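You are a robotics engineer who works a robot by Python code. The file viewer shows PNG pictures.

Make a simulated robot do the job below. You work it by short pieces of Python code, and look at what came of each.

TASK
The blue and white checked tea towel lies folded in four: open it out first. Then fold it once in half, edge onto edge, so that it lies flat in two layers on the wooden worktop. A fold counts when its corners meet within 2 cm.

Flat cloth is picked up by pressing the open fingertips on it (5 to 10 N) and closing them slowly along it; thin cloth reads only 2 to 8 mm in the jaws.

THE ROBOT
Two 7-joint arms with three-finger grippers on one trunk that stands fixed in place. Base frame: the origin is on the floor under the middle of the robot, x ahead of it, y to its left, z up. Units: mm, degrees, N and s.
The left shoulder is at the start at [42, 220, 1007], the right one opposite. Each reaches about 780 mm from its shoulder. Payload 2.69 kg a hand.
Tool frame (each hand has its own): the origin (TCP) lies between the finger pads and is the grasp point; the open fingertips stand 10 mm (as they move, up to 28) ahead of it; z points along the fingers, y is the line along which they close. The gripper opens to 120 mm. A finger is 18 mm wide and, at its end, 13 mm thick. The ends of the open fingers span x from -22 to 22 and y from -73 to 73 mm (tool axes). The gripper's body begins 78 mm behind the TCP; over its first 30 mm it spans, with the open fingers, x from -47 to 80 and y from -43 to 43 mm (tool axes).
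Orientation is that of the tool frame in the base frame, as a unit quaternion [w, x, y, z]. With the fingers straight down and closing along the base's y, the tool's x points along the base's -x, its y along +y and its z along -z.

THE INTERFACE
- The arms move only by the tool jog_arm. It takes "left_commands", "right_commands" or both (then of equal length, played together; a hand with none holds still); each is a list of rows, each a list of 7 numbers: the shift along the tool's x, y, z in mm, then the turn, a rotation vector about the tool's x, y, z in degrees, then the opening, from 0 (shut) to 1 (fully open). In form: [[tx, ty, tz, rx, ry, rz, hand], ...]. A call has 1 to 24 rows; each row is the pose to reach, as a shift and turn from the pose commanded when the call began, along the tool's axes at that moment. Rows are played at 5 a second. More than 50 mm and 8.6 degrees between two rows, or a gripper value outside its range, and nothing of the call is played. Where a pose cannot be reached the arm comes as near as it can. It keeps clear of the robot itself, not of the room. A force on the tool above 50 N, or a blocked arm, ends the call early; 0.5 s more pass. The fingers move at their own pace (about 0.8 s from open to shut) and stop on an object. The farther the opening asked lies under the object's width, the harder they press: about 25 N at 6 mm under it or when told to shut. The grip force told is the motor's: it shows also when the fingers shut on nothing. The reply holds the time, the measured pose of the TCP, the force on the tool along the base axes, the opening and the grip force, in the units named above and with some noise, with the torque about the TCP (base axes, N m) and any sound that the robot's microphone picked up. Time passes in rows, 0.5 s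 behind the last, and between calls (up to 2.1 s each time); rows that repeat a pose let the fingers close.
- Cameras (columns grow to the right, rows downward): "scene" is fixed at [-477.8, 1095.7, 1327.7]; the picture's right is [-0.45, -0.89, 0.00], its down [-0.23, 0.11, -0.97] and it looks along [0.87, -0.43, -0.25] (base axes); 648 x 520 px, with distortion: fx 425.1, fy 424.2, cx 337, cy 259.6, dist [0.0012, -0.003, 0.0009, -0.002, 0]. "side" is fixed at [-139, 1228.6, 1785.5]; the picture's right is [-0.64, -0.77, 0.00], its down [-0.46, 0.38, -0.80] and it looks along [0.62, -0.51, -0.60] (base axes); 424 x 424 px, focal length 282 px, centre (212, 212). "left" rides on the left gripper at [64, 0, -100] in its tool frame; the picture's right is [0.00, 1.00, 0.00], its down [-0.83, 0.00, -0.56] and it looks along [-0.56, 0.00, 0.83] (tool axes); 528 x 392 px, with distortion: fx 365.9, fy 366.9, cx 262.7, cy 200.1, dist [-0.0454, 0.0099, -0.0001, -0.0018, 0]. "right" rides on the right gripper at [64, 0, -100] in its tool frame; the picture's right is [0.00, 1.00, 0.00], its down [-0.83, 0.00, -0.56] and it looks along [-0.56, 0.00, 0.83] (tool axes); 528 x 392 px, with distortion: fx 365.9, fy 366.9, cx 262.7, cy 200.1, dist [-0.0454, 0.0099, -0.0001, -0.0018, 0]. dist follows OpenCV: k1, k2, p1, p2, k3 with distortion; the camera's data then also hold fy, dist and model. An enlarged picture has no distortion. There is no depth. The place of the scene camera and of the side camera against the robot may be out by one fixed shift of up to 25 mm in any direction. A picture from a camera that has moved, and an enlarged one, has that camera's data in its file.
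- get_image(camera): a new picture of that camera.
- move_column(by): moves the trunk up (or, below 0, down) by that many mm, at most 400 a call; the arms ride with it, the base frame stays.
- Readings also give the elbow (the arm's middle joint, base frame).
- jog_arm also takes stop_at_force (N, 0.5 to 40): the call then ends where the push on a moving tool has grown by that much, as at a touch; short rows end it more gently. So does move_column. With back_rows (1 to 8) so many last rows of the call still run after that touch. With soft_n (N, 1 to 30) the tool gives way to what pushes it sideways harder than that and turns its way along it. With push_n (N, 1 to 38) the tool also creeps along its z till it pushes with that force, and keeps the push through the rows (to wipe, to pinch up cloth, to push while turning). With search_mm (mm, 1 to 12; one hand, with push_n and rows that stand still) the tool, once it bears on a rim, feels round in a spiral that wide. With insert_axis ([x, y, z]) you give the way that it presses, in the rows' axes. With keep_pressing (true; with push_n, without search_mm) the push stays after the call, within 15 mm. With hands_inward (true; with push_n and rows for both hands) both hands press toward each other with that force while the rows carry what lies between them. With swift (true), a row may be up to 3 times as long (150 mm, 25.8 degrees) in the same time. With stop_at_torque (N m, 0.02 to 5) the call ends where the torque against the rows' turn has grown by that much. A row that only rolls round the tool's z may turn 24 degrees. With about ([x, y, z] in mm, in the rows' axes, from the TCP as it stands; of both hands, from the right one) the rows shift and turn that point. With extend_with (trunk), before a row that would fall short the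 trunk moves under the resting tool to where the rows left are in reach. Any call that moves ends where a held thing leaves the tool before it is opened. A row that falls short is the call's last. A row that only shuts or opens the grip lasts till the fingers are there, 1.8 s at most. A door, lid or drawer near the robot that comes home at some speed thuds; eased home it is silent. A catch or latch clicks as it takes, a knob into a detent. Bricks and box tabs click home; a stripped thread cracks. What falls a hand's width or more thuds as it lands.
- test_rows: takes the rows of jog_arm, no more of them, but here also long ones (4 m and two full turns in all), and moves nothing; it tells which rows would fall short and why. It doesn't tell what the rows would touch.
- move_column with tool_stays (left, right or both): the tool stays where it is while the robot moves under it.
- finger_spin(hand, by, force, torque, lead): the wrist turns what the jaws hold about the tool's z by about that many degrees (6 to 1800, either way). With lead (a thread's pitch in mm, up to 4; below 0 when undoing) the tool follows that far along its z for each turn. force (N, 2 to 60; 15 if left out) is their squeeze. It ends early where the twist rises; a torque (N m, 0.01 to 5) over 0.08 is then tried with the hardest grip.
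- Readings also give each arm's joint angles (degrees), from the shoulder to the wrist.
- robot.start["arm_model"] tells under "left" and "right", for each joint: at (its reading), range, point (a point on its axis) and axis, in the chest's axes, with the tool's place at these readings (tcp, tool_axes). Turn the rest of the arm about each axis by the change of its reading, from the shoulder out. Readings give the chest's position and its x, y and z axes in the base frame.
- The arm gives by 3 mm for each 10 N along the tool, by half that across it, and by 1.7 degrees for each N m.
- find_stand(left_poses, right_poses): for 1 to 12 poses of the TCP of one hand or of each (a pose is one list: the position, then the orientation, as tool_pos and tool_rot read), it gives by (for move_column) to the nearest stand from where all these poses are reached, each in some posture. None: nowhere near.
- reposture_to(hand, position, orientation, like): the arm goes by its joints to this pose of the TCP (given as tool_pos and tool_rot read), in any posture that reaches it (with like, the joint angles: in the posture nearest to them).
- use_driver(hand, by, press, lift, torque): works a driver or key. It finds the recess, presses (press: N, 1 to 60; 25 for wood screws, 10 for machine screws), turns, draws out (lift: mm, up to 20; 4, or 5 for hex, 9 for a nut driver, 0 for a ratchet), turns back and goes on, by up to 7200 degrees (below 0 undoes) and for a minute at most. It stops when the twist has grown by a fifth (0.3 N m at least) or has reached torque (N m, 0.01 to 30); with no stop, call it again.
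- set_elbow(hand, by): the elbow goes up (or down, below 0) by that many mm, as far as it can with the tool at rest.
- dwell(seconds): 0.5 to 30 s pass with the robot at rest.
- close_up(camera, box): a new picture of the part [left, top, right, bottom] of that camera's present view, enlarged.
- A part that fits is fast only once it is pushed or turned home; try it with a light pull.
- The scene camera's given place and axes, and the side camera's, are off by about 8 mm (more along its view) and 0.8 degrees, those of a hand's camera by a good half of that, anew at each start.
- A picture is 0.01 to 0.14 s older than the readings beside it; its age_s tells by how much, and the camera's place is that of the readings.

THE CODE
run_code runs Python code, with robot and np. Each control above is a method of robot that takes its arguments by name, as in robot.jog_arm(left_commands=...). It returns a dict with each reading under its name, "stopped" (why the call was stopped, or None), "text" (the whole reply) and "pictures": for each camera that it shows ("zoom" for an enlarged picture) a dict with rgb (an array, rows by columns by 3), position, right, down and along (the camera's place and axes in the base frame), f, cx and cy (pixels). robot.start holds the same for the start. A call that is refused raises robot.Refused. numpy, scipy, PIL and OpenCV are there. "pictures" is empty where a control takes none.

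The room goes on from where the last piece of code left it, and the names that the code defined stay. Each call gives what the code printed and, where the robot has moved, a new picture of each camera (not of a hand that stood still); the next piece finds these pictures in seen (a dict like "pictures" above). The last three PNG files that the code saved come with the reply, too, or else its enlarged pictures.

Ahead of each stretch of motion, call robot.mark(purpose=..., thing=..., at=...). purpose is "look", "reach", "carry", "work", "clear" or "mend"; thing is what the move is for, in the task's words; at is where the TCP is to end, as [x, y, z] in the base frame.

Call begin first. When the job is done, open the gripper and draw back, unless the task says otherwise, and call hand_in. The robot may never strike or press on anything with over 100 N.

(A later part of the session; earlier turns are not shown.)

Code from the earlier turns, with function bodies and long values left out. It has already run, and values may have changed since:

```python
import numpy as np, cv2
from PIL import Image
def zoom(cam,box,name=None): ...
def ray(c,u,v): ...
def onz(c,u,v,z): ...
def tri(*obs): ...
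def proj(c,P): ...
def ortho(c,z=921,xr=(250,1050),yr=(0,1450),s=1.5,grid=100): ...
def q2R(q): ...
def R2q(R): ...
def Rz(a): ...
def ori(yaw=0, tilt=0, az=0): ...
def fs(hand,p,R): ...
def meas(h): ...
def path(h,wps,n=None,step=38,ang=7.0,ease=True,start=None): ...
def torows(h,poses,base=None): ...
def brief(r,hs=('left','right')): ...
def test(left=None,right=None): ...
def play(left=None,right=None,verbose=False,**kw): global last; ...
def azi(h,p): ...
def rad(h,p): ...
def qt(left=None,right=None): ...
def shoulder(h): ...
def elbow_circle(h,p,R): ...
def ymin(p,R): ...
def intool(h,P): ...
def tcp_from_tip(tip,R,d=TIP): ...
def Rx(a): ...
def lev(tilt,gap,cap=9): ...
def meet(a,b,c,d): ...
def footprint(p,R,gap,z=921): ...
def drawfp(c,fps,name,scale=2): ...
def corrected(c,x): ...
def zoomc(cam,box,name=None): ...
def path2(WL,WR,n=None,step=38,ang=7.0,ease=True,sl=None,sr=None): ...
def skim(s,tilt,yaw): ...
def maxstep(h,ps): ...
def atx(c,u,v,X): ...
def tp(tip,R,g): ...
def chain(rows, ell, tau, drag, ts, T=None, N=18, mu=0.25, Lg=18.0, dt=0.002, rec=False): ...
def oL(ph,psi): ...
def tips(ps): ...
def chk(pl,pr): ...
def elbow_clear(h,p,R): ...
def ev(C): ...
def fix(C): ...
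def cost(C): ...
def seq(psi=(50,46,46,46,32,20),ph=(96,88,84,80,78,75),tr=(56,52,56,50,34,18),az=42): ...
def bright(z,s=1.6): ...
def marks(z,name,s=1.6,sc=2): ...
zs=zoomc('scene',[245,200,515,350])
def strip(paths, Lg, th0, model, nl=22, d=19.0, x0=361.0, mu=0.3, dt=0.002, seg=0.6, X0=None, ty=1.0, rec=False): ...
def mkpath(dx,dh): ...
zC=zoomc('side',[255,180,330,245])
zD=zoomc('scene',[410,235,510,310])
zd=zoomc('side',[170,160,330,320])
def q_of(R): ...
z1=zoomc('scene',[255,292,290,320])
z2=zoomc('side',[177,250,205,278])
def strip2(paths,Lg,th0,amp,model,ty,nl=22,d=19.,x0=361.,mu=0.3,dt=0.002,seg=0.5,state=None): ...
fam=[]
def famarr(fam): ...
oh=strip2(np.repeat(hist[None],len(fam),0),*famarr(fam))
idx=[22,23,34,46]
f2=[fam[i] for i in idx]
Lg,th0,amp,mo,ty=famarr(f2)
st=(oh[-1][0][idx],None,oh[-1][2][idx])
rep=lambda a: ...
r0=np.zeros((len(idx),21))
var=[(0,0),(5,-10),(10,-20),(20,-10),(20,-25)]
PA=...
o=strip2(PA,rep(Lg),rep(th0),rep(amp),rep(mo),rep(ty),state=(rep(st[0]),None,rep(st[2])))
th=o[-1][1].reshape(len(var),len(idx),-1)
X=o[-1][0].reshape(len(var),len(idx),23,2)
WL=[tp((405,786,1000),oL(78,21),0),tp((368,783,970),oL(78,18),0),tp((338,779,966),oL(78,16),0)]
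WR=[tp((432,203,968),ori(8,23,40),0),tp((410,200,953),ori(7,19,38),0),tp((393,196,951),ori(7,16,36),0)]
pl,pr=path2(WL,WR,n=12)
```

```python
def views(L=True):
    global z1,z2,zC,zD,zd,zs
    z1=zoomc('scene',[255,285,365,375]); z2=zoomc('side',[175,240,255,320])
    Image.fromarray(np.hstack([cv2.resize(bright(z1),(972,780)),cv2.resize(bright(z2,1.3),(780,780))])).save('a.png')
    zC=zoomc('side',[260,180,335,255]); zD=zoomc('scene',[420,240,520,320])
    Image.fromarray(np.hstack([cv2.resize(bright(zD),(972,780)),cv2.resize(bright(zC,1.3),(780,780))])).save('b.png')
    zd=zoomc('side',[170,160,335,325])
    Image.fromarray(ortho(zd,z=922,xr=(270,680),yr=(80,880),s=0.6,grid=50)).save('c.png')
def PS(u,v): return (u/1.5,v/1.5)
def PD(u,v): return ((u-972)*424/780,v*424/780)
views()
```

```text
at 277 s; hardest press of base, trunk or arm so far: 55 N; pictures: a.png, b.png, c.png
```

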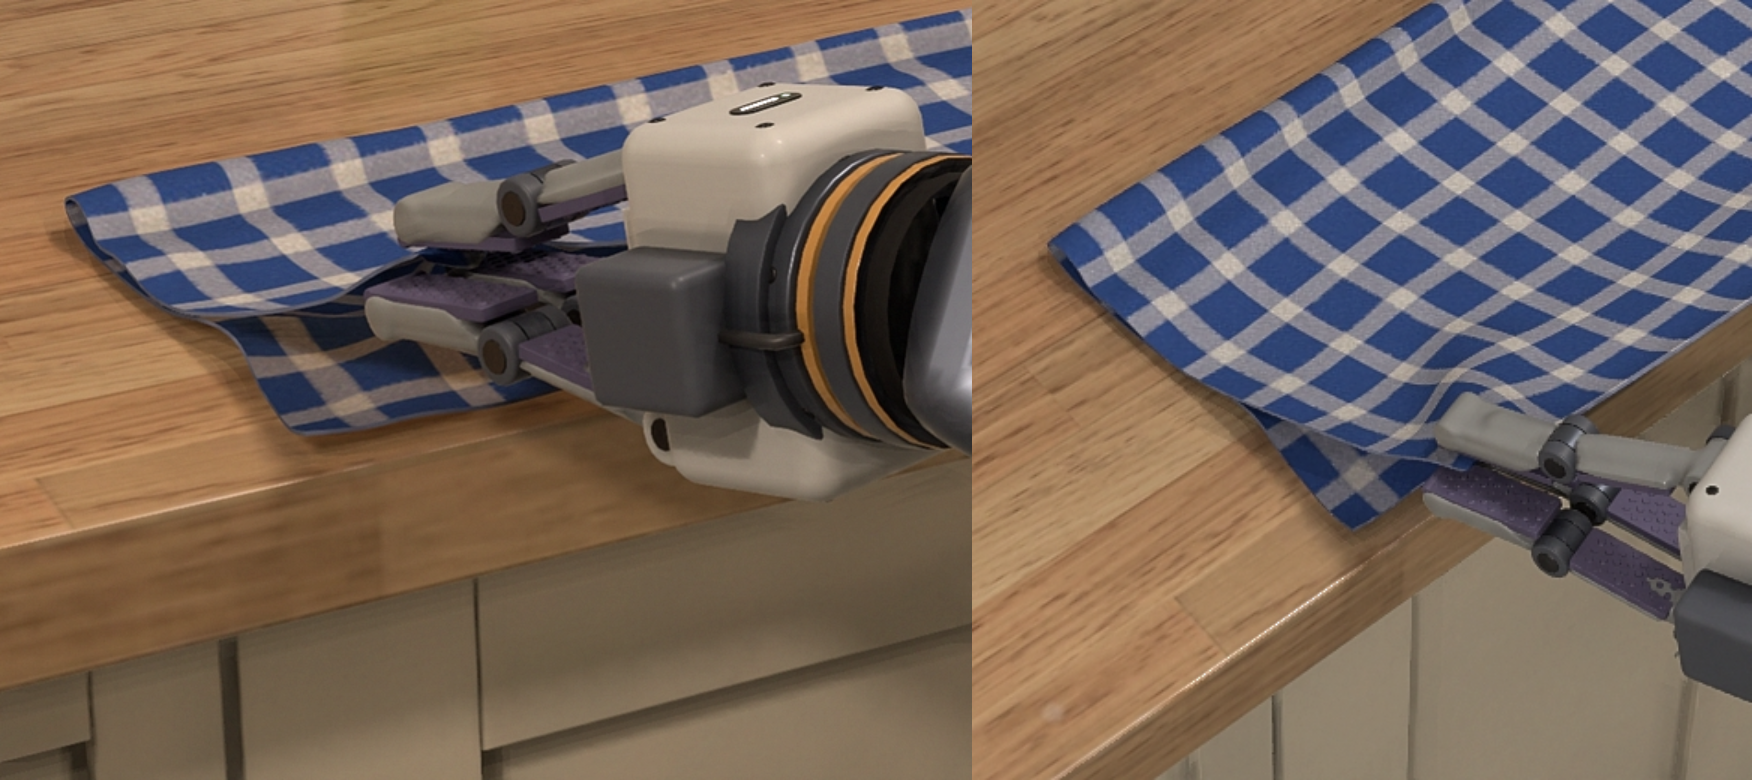

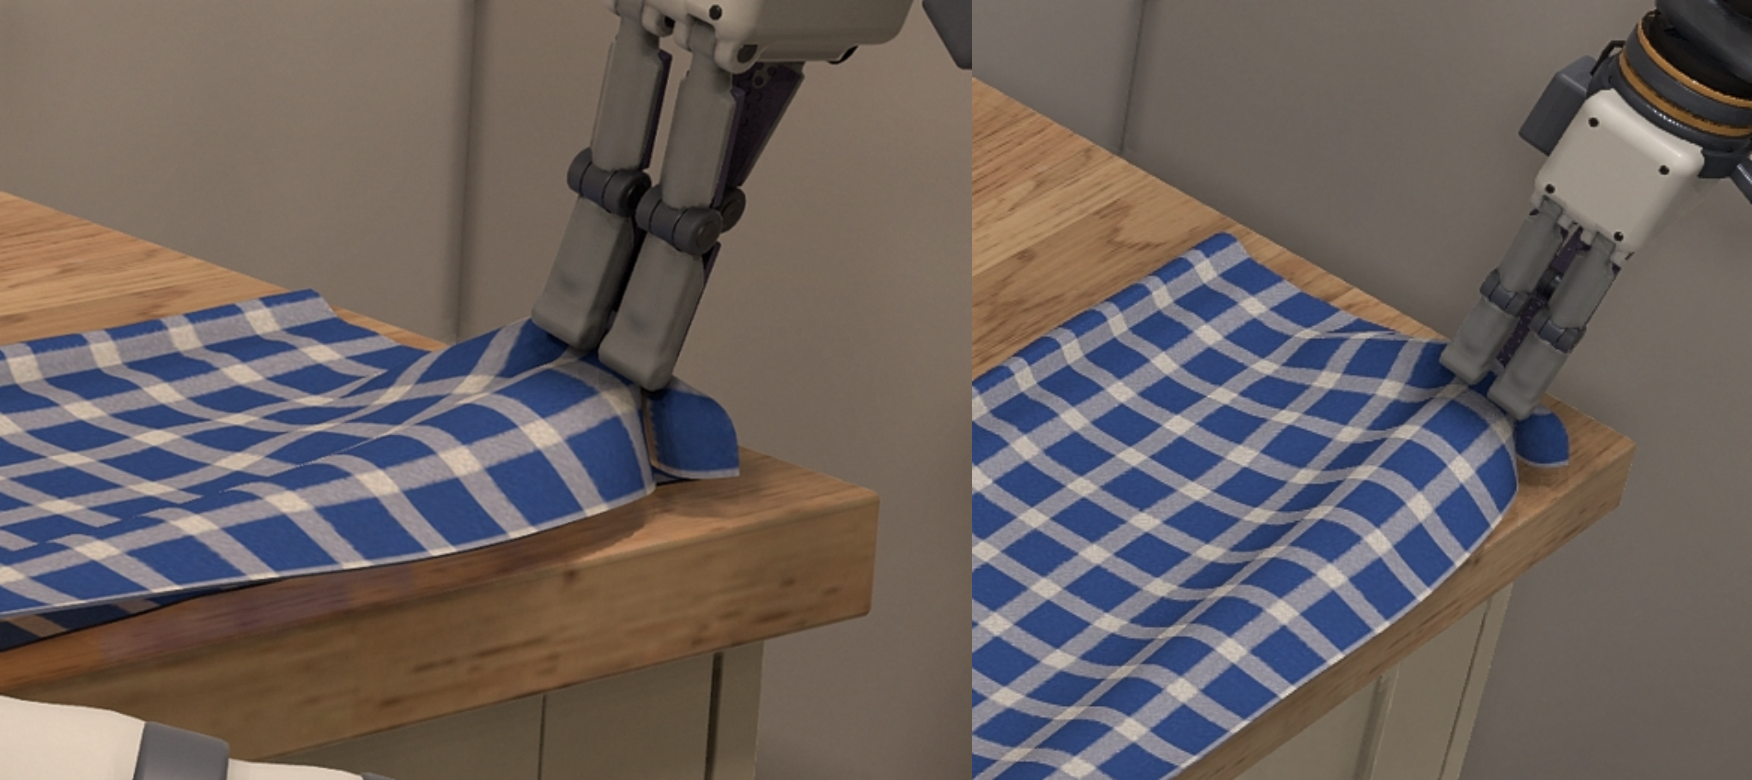

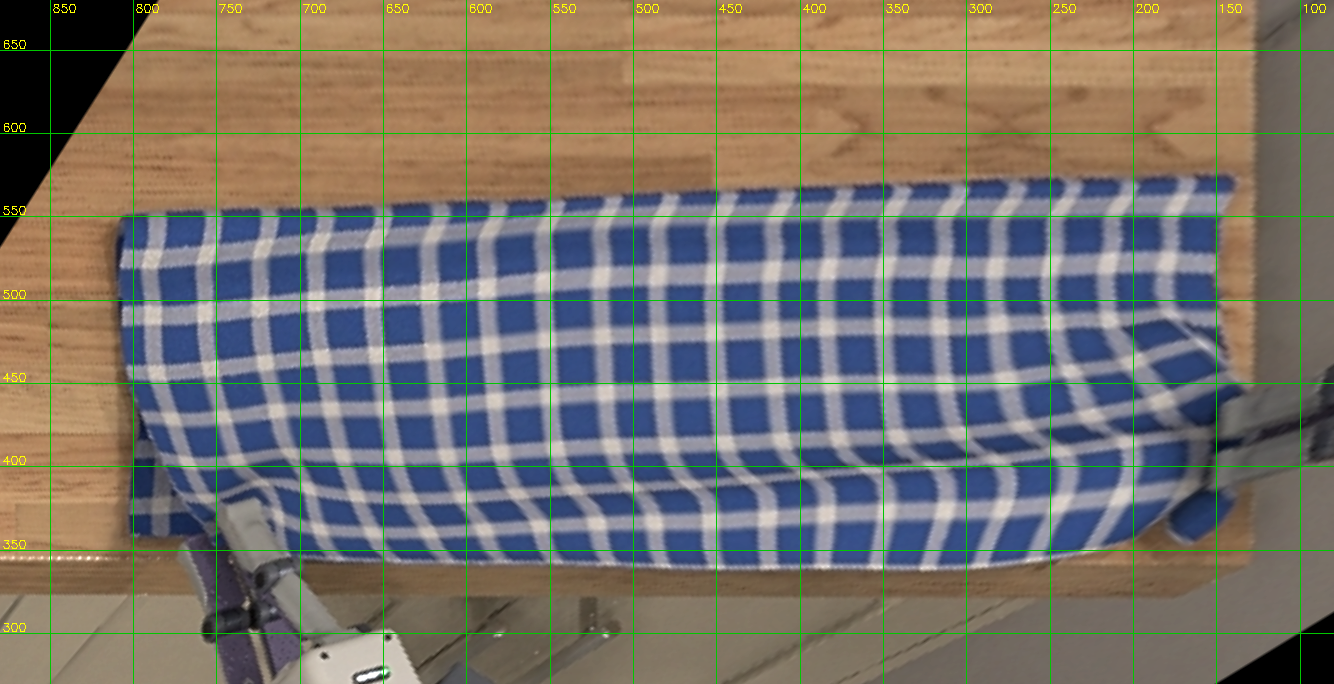

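```python
WL=[tp((430,784,1045),oL(79,26),0),tp((520,786,1118),oL(83,39),0),tp((570,786,1140),oL(85,47),0),tp((586,786,1106),oL(82,47),0),tp((530,786,1055),oL(80,37),0),tp((478,786,1005),oL(78,26),0),tp((443,786,962),oL(76,19),0)]
WR=[tp((460,200,1005),ori(8,30,40),0),tp((535,203,1066),ori(10,45,42),0),tp((582,203,1086),ori(10,52,42),0),tp((597,203,1051),ori(10,50,42),0),tp((540,203,1003),ori(9,39,42),0),tp((500,203,970),ori(9,30,42),0),tp((482,203,953),ori(9,25,40),0)]
pl,pr=path2(WL,WR,n=23); print([round(elbow_clear('left',p,R)) for p,R,g in pl])
if chk(pl,pr):
    robot.mark(purpose='mend',thing='tea towel: set the held edge down behind the hem',at=[float(v) for v in pl[-1][0]])
    r=play(pl,pr)
```

```text
[154, 147, 138, 132, 128, 124, 121, 119, 120, 124, 130, 145, 162, 157, 133, 114, 106, 105, 108, 114, 121, 128, 132]
n 23 every row is in reach | ymin -137 | span 584.0 586.0 | steps (np.float64(28.7), np.float64(3.9)) (np.float64(29.1), np.float64(3.6))
t 281.8 stopped: None
  left [417.5, 776.7, 971.2] [-0.502, 0.644, -0.456, 0.355] F [-0.4, -0.5, -0.2] gap 6.3 grip 20.3 
    J [110.1, 98.6, 97.8, 59.0, -45.4, -27.5, 41.4] elb [30.8, 512.8, 1006.0]
  right [473.4, 195.6, 976.9] [0.175, -0.078, 0.973, 0.129] F [-0.5, 0.4, 0.8] gap 2.2 grip 25.0 
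    J [132.7, -18.9, 102.5, 48.8, -91.9, -84.5, 61.0] elb [295.1, -101.0, 1095.5]
at 282 s; hardest press of base, trunk or arm so far: 55 N; pictures: scene, right, left, side
```

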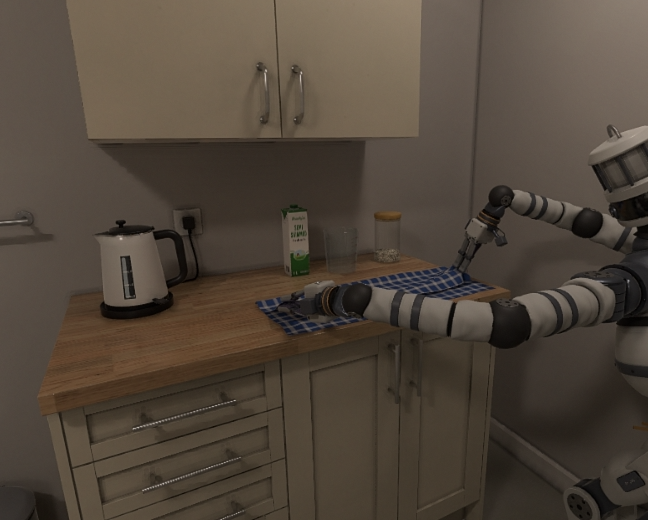

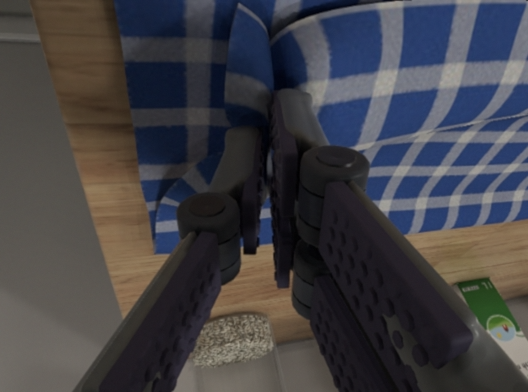

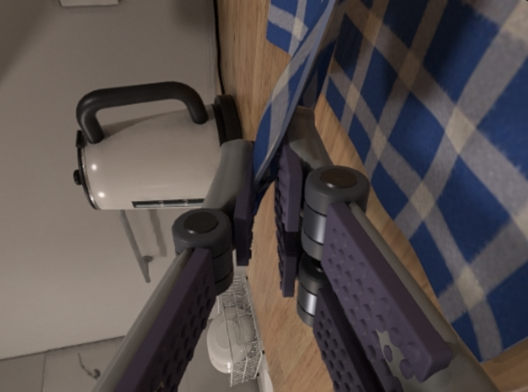

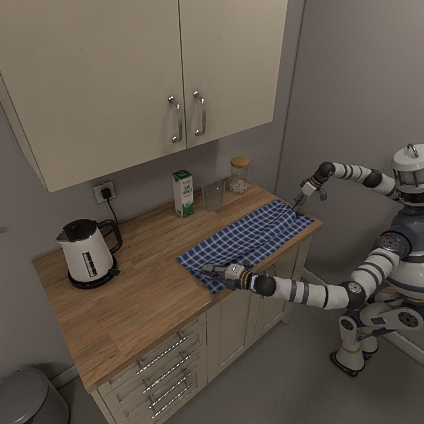

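```python
views()
```

```text
at 282 s; hardest press of base, trunk or arm so far: 55 N; pictures: a.png, b.png, c.png
```

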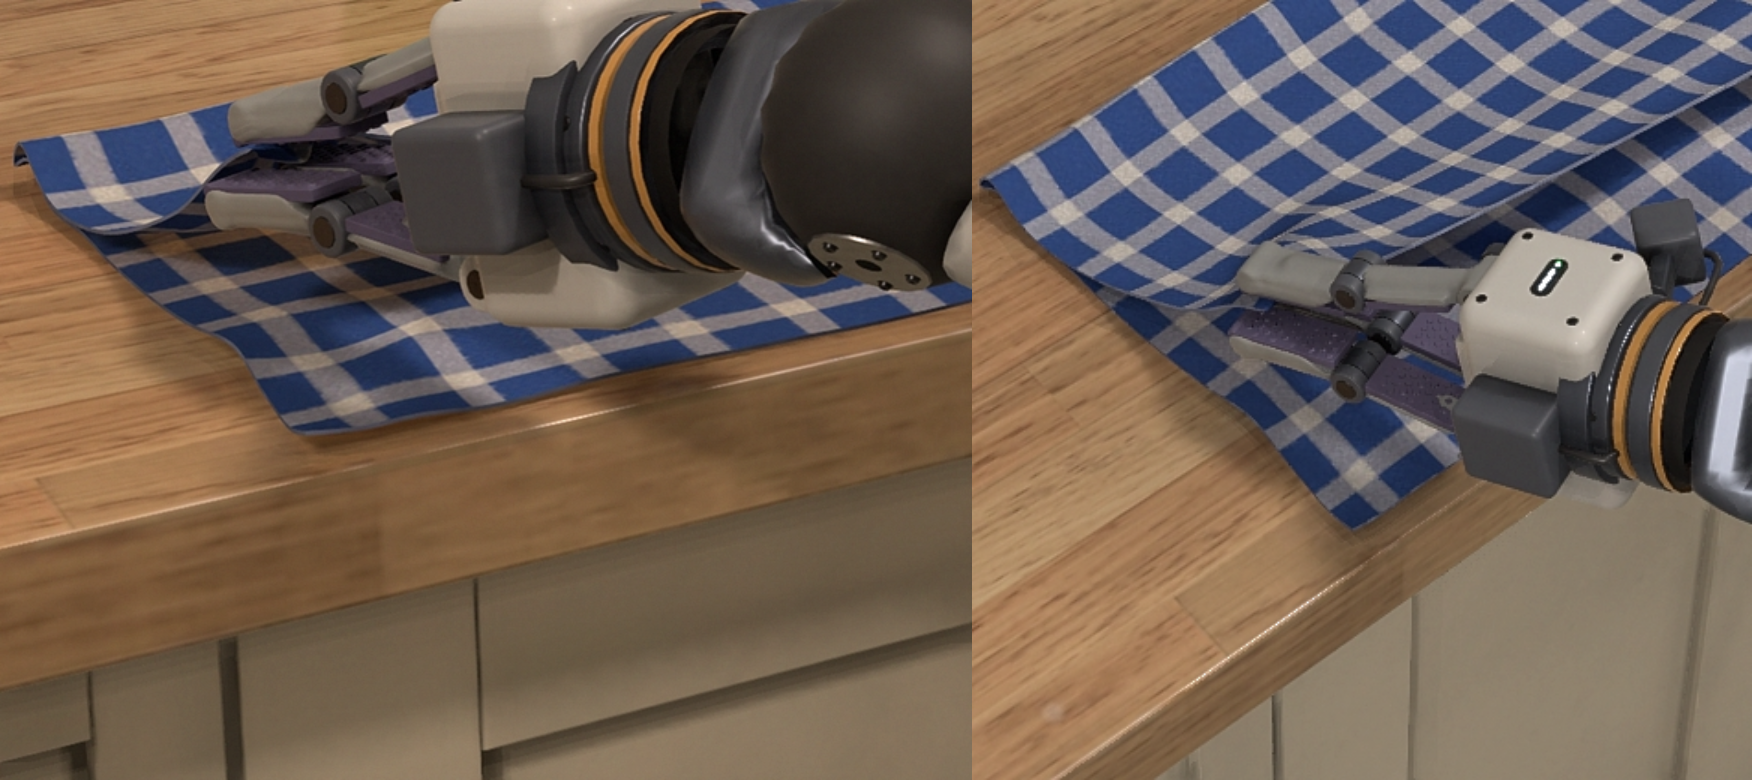

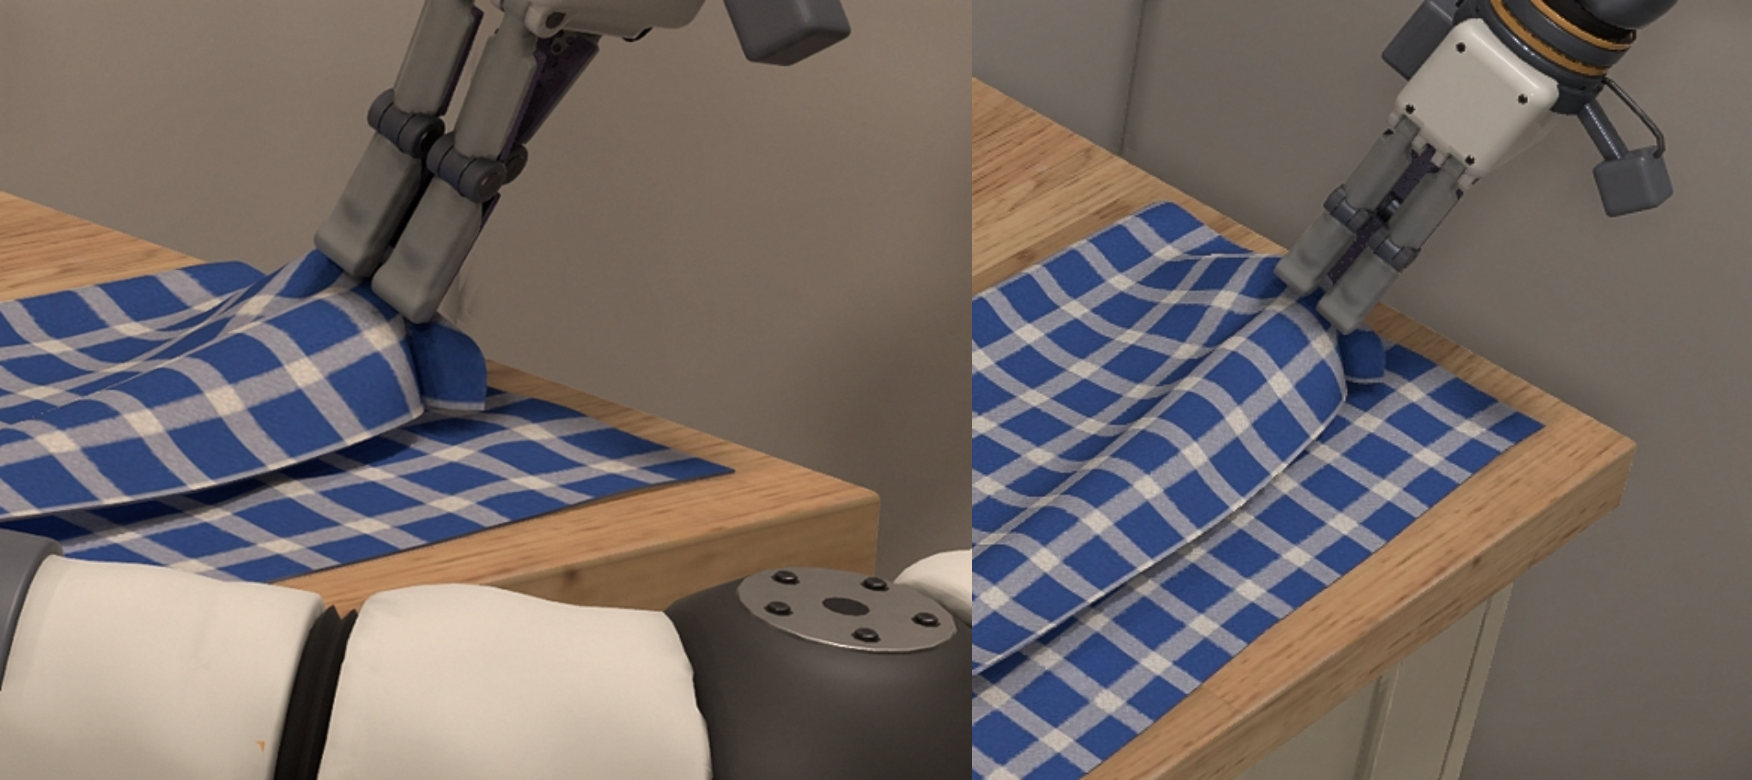

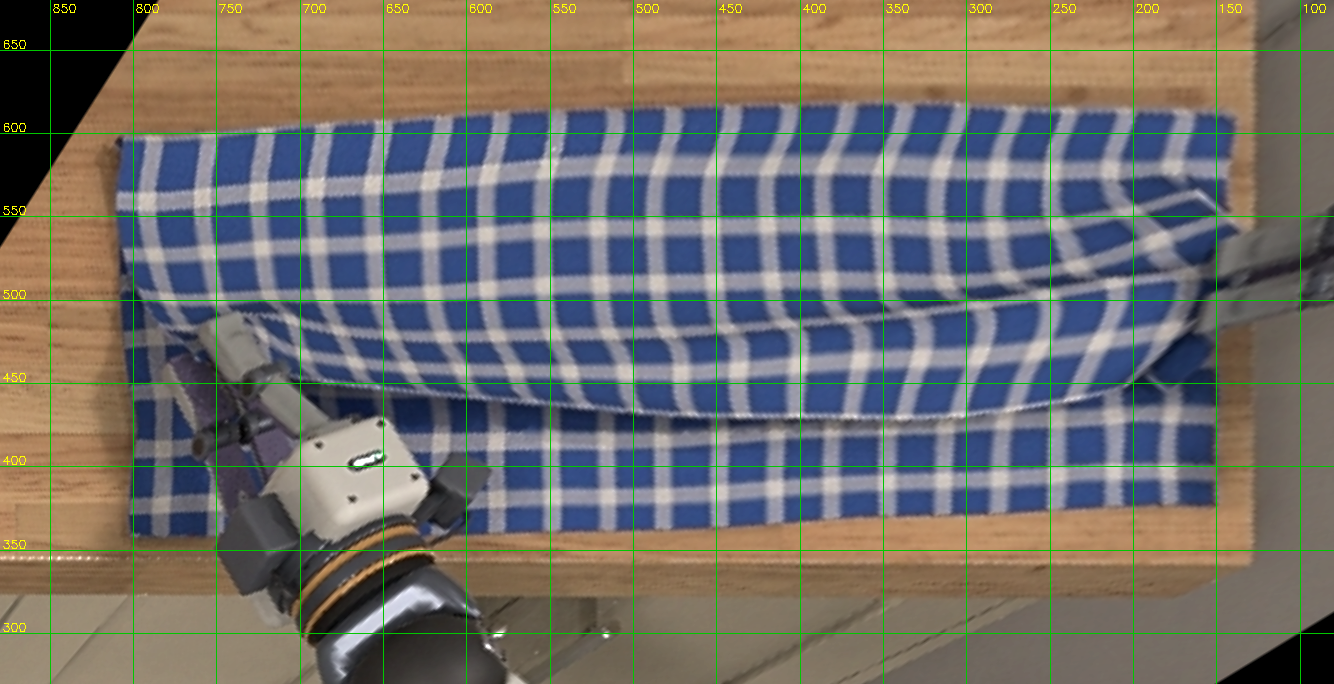

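```python
RL=oL(76,18); RR=ori(9,25,40)
pl=[tp((443,786,955),RL,0),tp((443,786,948),RL,0),tp((443,786,947),RL,0),tp((443,786,948),RL,0.12),tp((443,786,950),RL,0.22),tp((443,786,950),RL,0.22),tp((436,784,950),RL,0.22),tp((420,781,950),RL,0.22),tp((402,778,950),RL,0.22),tp((390,777,950),RL,0.22)]
pr=[tp((484,203,943),RR,0),tp((489,203,930),RR,0),tp((491,203,925),RR,0),tp((491,196,926),RR,0.15),tp((491,188,927),RR,0.3),tp((491,183,928),RR,0.42),tp((490,182,934),RR,0.42),tp((484,182,950),ori(9,24,40),0.42),tp((470,182,968),ori(9,22,38),0.42),tp((455,182,975),ori(9,20,36),0.42)]
if chk(pl,pr):
    robot.mark(purpose='clear',thing='tea towel: let go of the held edge',at=[float(v) for v in pl[-1][0]])
    r=play(pl,pr)
```

```text
n 10 every row is in reach | ymin -127 | span 585.0 605.0 | steps (np.float64(18.2), np.float64(1.0)) (np.float64(22.8), np.float64(2.2))
t 284.4 stopped: None
  left [363.3, 767.8, 957.8] [-0.499, 0.64, -0.461, 0.359] F [0.3, 0.0, 0.1] gap 26.4 grip 0.1 
    J [114.3, 109.4, 91.6, 69.1, -40.1, -27.4, 36.3] elb [-26.3, 501.6, 1003.7]
  right [447.8, 177.0, 998.0] [0.146, -0.077, 0.982, 0.093] F [0.7, -0.4, 0.1] gap 50.0 grip 0.1 
    J [136.4, -18.3, 103.4, 49.8, -87.6, -91.9, 62.0] elb [285.5, -100.8, 1116.6]
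at 284 s; hardest press of base, trunk or arm so far: 55 N; pictures: scene, right, left, side
```

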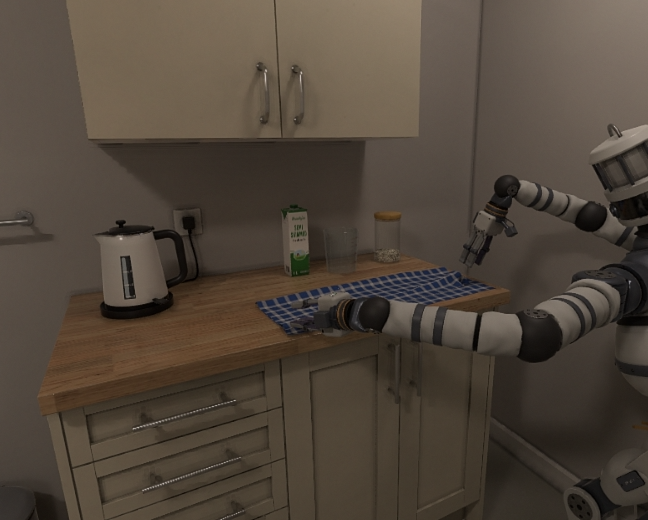

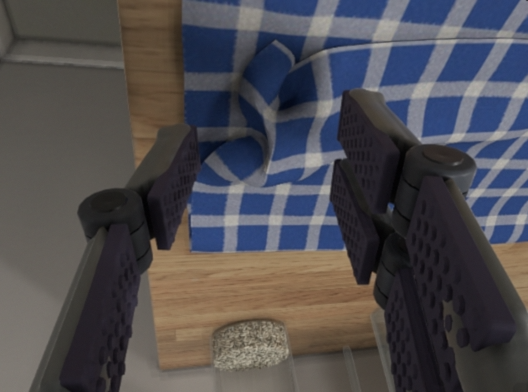

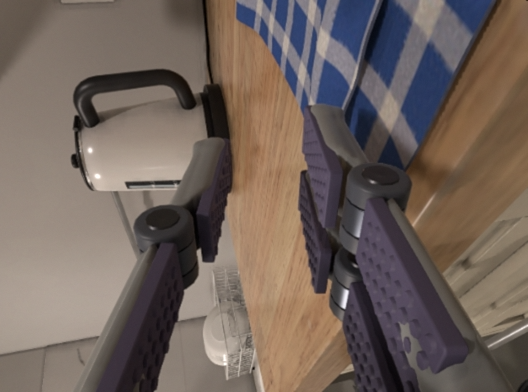

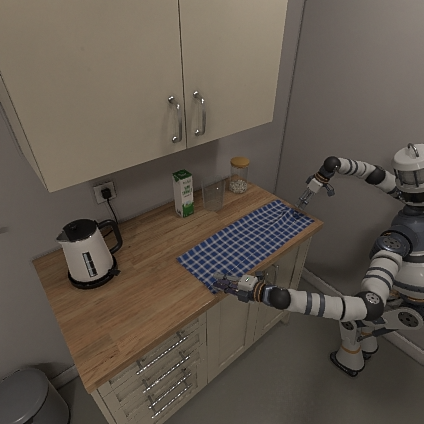

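```python
views()
```

```text
at 284 s; hardest press of base, trunk or arm so far: 55 N; pictures: a.png, b.png, c.png
```

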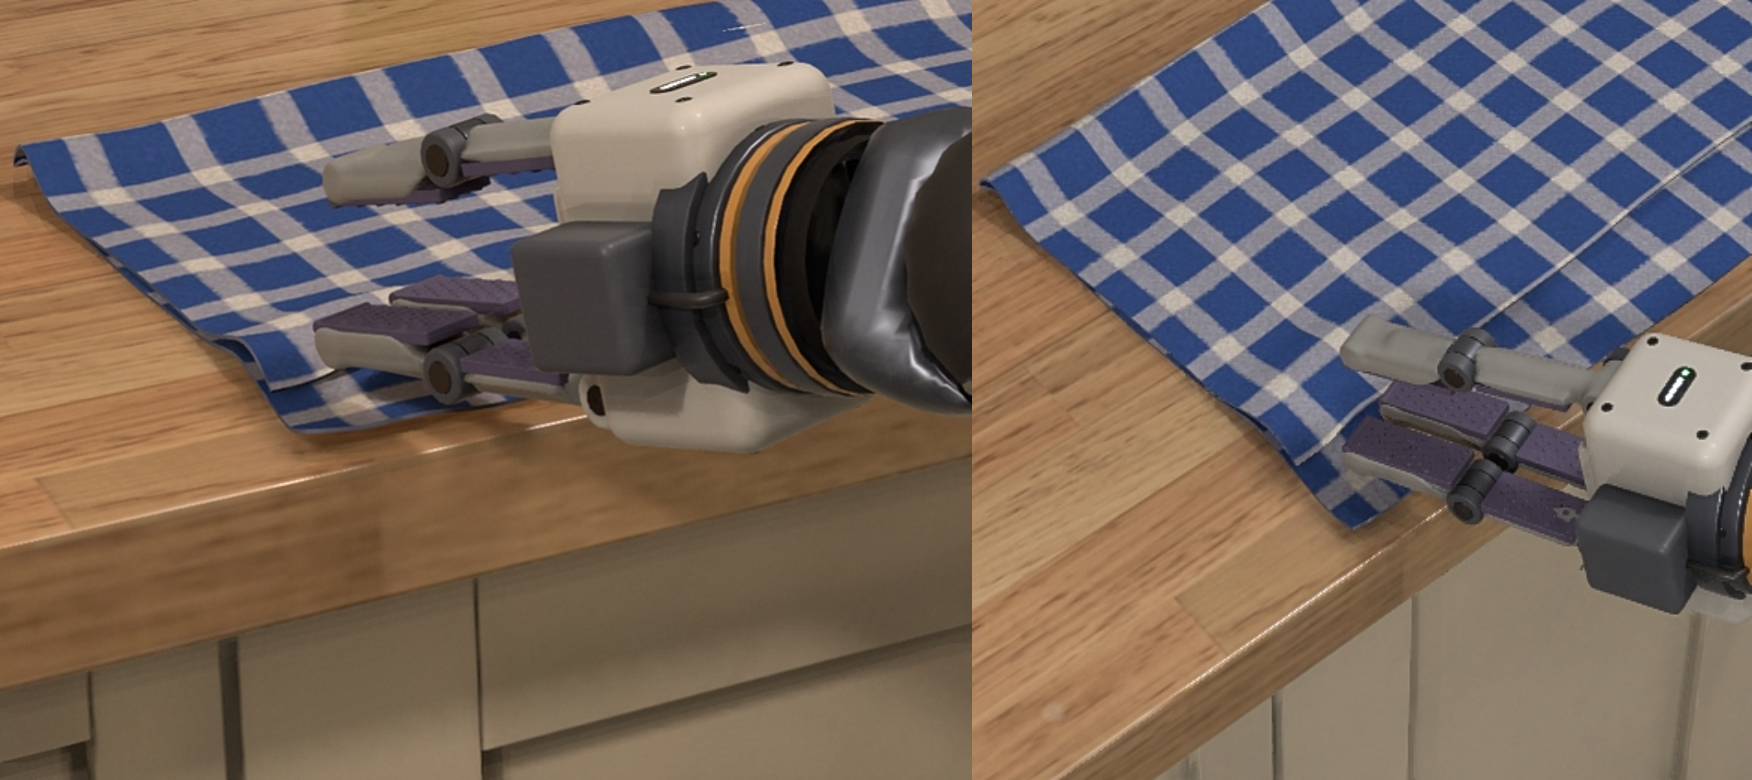

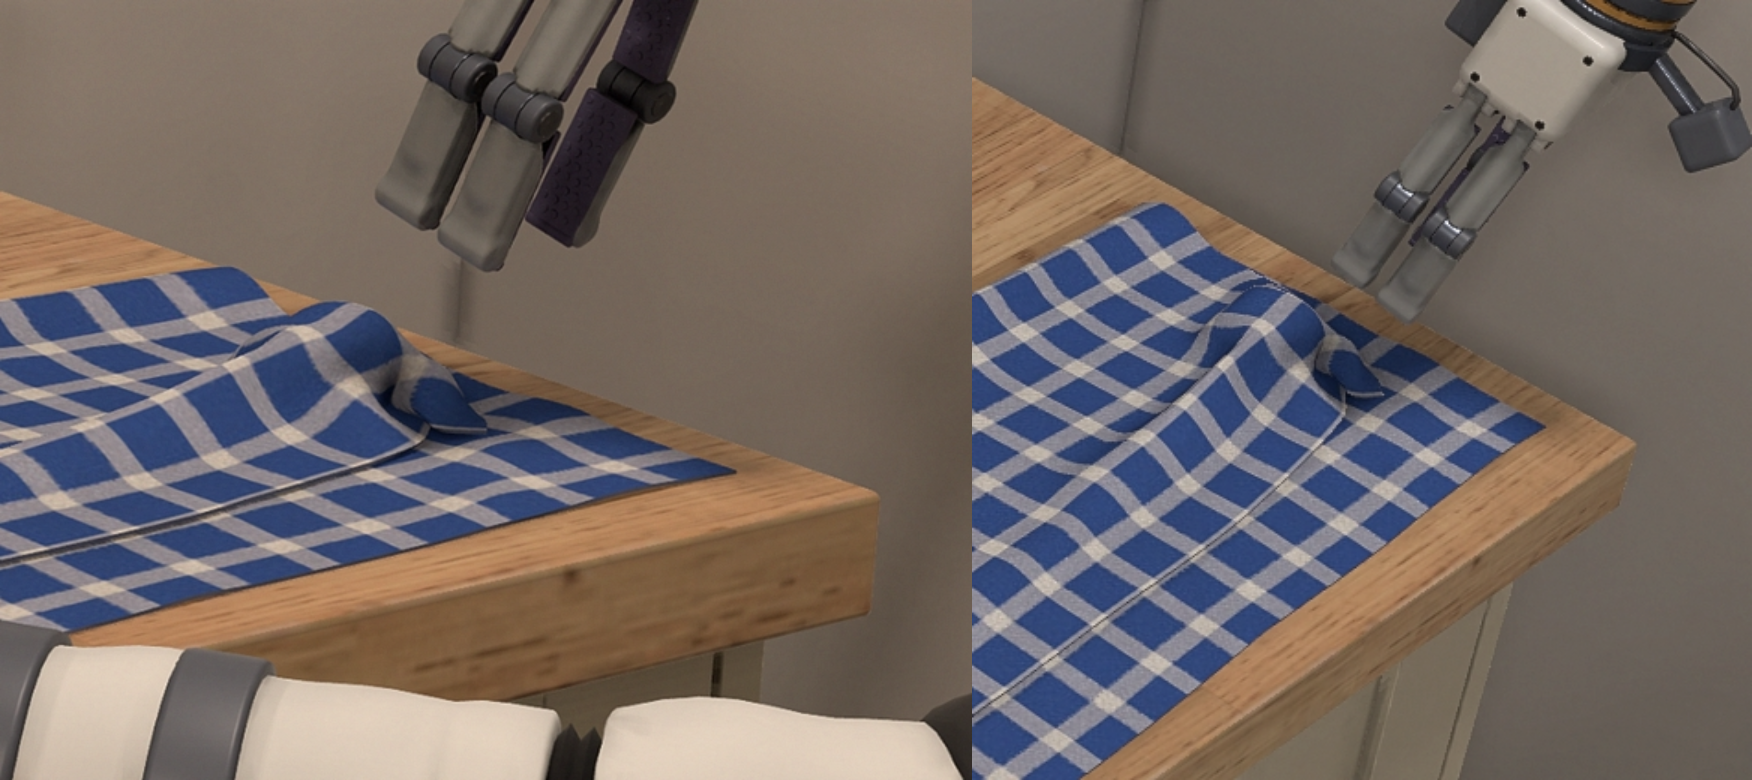

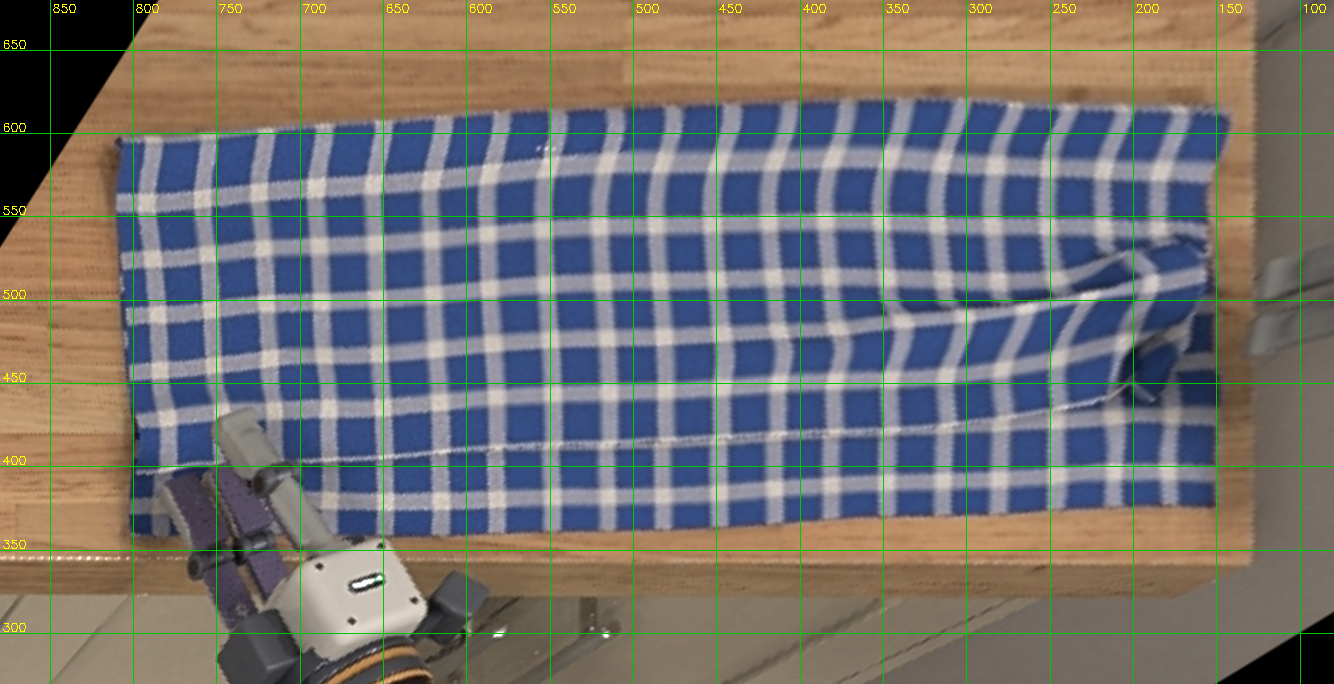

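```python
zr=zoom('right',[160,10,380,210],'a.png'); zD=zoomc('scene',[440,265,490,305]); zC=zoomc('side',[280,198,315,233])
Image.fromarray(np.hstack([cv2.resize(bright(zD),(972,780)),cv2.resize(bright(zC,1.3),(780,780))])).save('b.png')
```

```text
at 284 s; hardest press of base, trunk or arm so far: 55 N; pictures: a.png, b.png
```

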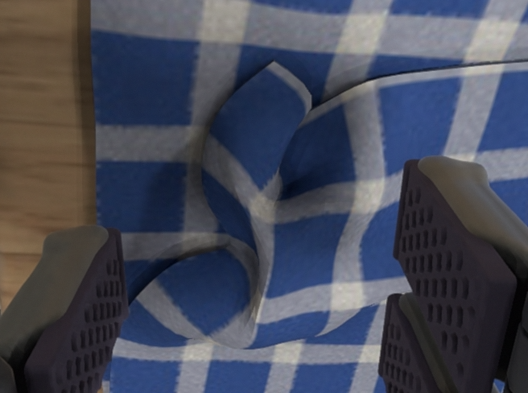

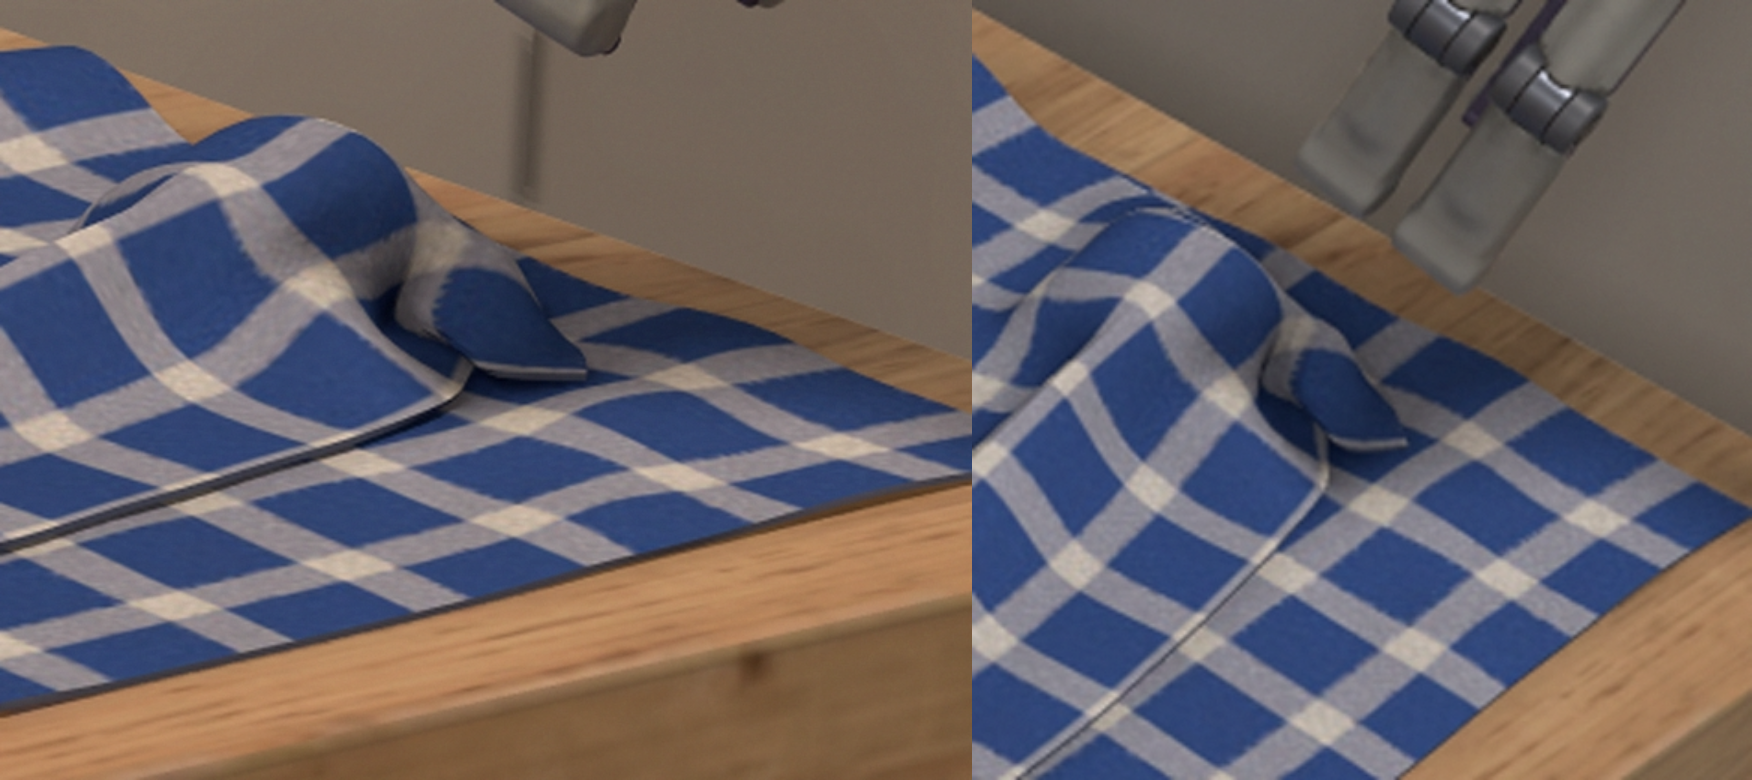

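```python
print('tip',tri((zD,*PS(586,376)),(zC,*PD(1407,444))),'hand cam',onz(zr,275,63,916).round(1))
print('leaf near edge end',tri((zD,*PS(472,368)),(zC,*PD(1328,438))),onz(zr,310,98,917).round(1))
print('cross',tri((zD,*PS(440,245)),(zC,*PD(1295,330))),onz(zr,258,205,935).round(1))
print('dome',tri((zD,*PS(222,175)),(zC,*PD(1143,297))))
Rr=robot.get_image(camera='right')['pictures']['right']
Image.fromarray(ortho(Rr,z=915,xr=(390,560),yr=(110,290),s=0.25,grid=20)).save('a.png')
for tip in ((448,188,914),(420,150,914)):
  for t,az,yaw in ((10,40,40),(12,40,40),(14,40,40),(16,40,40),(12,30,30),(14,30,30),(12,50,50),(14,50,50)):
    R=ori(yaw,t,az); p=np.array(tip)-R@np.array([13,3,26.])
    print(tip,t,az,round(ymin(p,R)),qt(None,[(p,R,0)])[:120])
```

```text
tip (array([436.3, 192.5, 924.4]), [0.2, 0.2]) hand cam [438.3 193.5 916. ]
leaf near edge end (array([449. , 203.9, 924.1]), [0.3, 0.3]) [445.6 203.8 917. ]
cross (array([468.7, 193.1, 937.3]), [0.2, 0.2]) [464.7 191.4 935. ]
dome (array([490.8, 219.6, 946.8]), [0.5, 0.5])
(448, 188, 914) 10 40 -19 right hand would fall short: row 1 (row 1: the arm would meet the robot's body; short by 45.0 mm and 24.0 degrees; no cl
(448, 188, 914) 12 40 -49 right hand would fall short: row 1 (row 1: the arm would meet the robot's body; short by 37.0 mm and 20.0 degrees; no cl
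(448, 188, 914) 14 40 -69 right hand would fall short: row 1 (row 1: the arm would meet the robot's body; short by 30.0 mm and 16.0 degrees; no cl
(448, 188, 914) 16 40 -84 right hand would fall short: row 1 (row 1: the arm would meet the robot's body; short by 30.0 mm and 16.0 degrees; the l
(448, 188, 914) 12 30 -44 right hand would fall short: row 1 (row 1: the arm would meet the robot's body; short by 49.0 mm and 19.0 degrees; no cl
(448, 188, 914) 14 30 -63 right hand would fall short: row 1 (row 1: the arm would meet the robot's body; short by 47.0 mm and 18.0 degrees; no cl
(448, 188, 914) 12 50 -50 right hand would fall short: row 1 (row 1: the arm would meet the robot's body; short by 36.0 mm and 25.0 degrees; no cl
(448, 188, 914) 14 50 -72 right hand would fall short: row 1 (row 1: the arm would meet the robot's body; short by 28.0 mm and 19.0 degrees; no cl
(420, 150, 914) 10 40 -116 every row is in reach
(420, 150, 914) 12 40 -126 every row is in reach
(420, 150, 914) 14 40 -135 every row is in reach
(420, 150, 914) 16 40 -144 every row is in reach
(420, 150, 914) 12 30 -122 every row is in reach
(420, 150, 914) 14 30 -130 every row is in reach
(420, 150, 914) 12 50 -129 every row is in reach
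(420, 150, 914) 14 50 -139 every row is in reach
at 284 s; hardest press of base, trunk or arm so far: 55 N; pictures: scene, side, a.png
```

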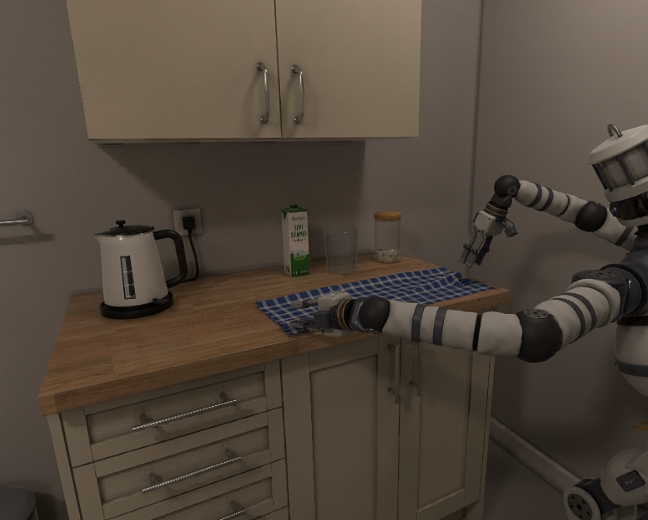

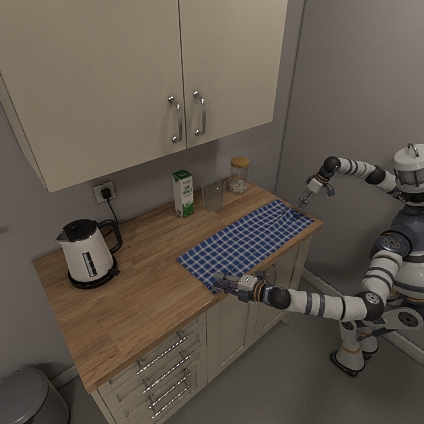

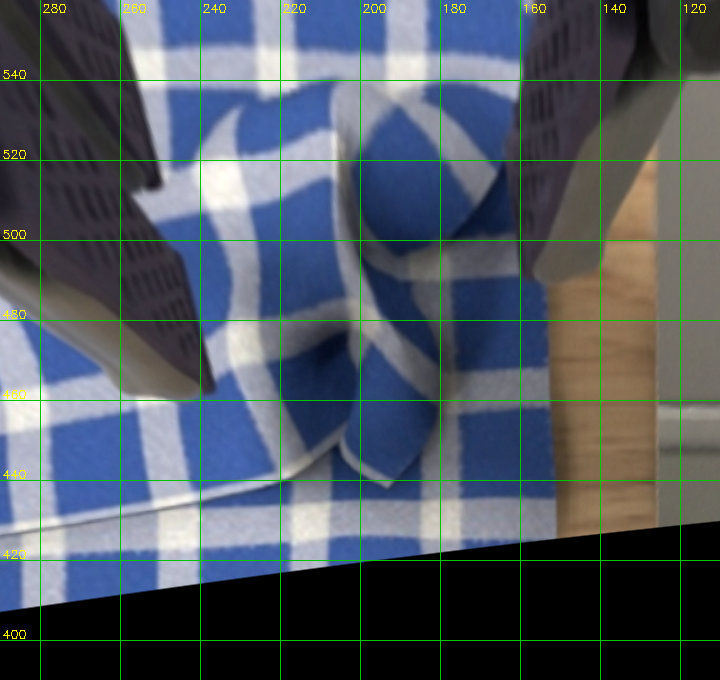

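```python
def ztip(g): return 28-(78.4-np.sqrt(78.4**2-(g/2-10)**2))-1.5
def cp(c,R,gap,loc):   # pose from a contact point given in the tool frame (x, y side)
    return (np.array(c,float)-R@np.array([loc[0],loc[1]*gap/2,ztip(gap)]),R,gap/120)
def lows(pose,gap):
    p,R,g=pose; z=ztip(gap); out={}
    for n,xs,ys in (('near',(4,22),(gap/2,gap/2+13)),('far',(-22,-4),(gap/2,gap/2+13)),('single',(-9,9),(-gap/2-13,-gap/2))):
        out[n]=np.array([p+R@np.array([x,y,z]) for x in xs for y in ys]).round().astype(int).tolist()
    return out
for yaw,t,az in ((5,20,35),(5,17,35),(5,15,35),(0,18,30)):
    R=ori(yaw,t,az); a=cp((448,189,915),R,84,(20,1)); b=cp((421,157,915),R,84,(20,1))
    print(yaw,t,az,qt(None,[a,b])[:100],round(ymin(*a[:2])),round(ymin(*b[:2])),a[0].round()); print('  ',lows(a,84))
```

```text
5 20 35 every row is in reach -148 -191 [466. 145. 932.]
   {'near': [[463, 190, 920], [462, 203, 922], [446, 189, 914], [445, 202, 917]], 'far': [[488, 191, 927], [487, 204, 930], [471, 190, 922], [469, 203, 924]], 'single': [[486, 96, 907], [485, 108, 909], [469, 95, 902], [468, 107, 904]]}
5 17 35 every row is in reach -135 -181 [467. 146. 933.]
   {'near': [[463, 190, 919], [462, 203, 921], [446, 189, 914], [445, 202, 916]], 'far': [[489, 192, 926], [487, 205, 928], [471, 191, 921], [470, 203, 923]], 'single': [[486, 95, 908], [485, 108, 910], [469, 94, 904], [467, 107, 906]]}
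5 15 35 every row is in reach -125 -174 [468. 146. 933.]
   {'near': [[464, 190, 919], [462, 203, 920], [446, 189, 915], [445, 202, 916]], 'far': [[489, 192, 924], [488, 205, 926], [471, 191, 920], [470, 204, 922]], 'single': [[486, 95, 909], [485, 108, 911], [469, 94, 905], [467, 107, 907]]}
0 18 30 every row is in reach -139 -183 [463. 144. 933.]
   {'near': [[463, 189, 919], [463, 202, 921], [446, 189, 914], [446, 202, 916]], 'far': [[488, 188, 926], [488, 201, 928], [471, 188, 921], [471, 201, 923]], 'single': [[478, 93, 908], [478, 105, 910], [461, 93, 903], [460, 106, 905]]}
at 284 s; hardest press of base, trunk or arm so far: 55 N; pictures: scene, side
```

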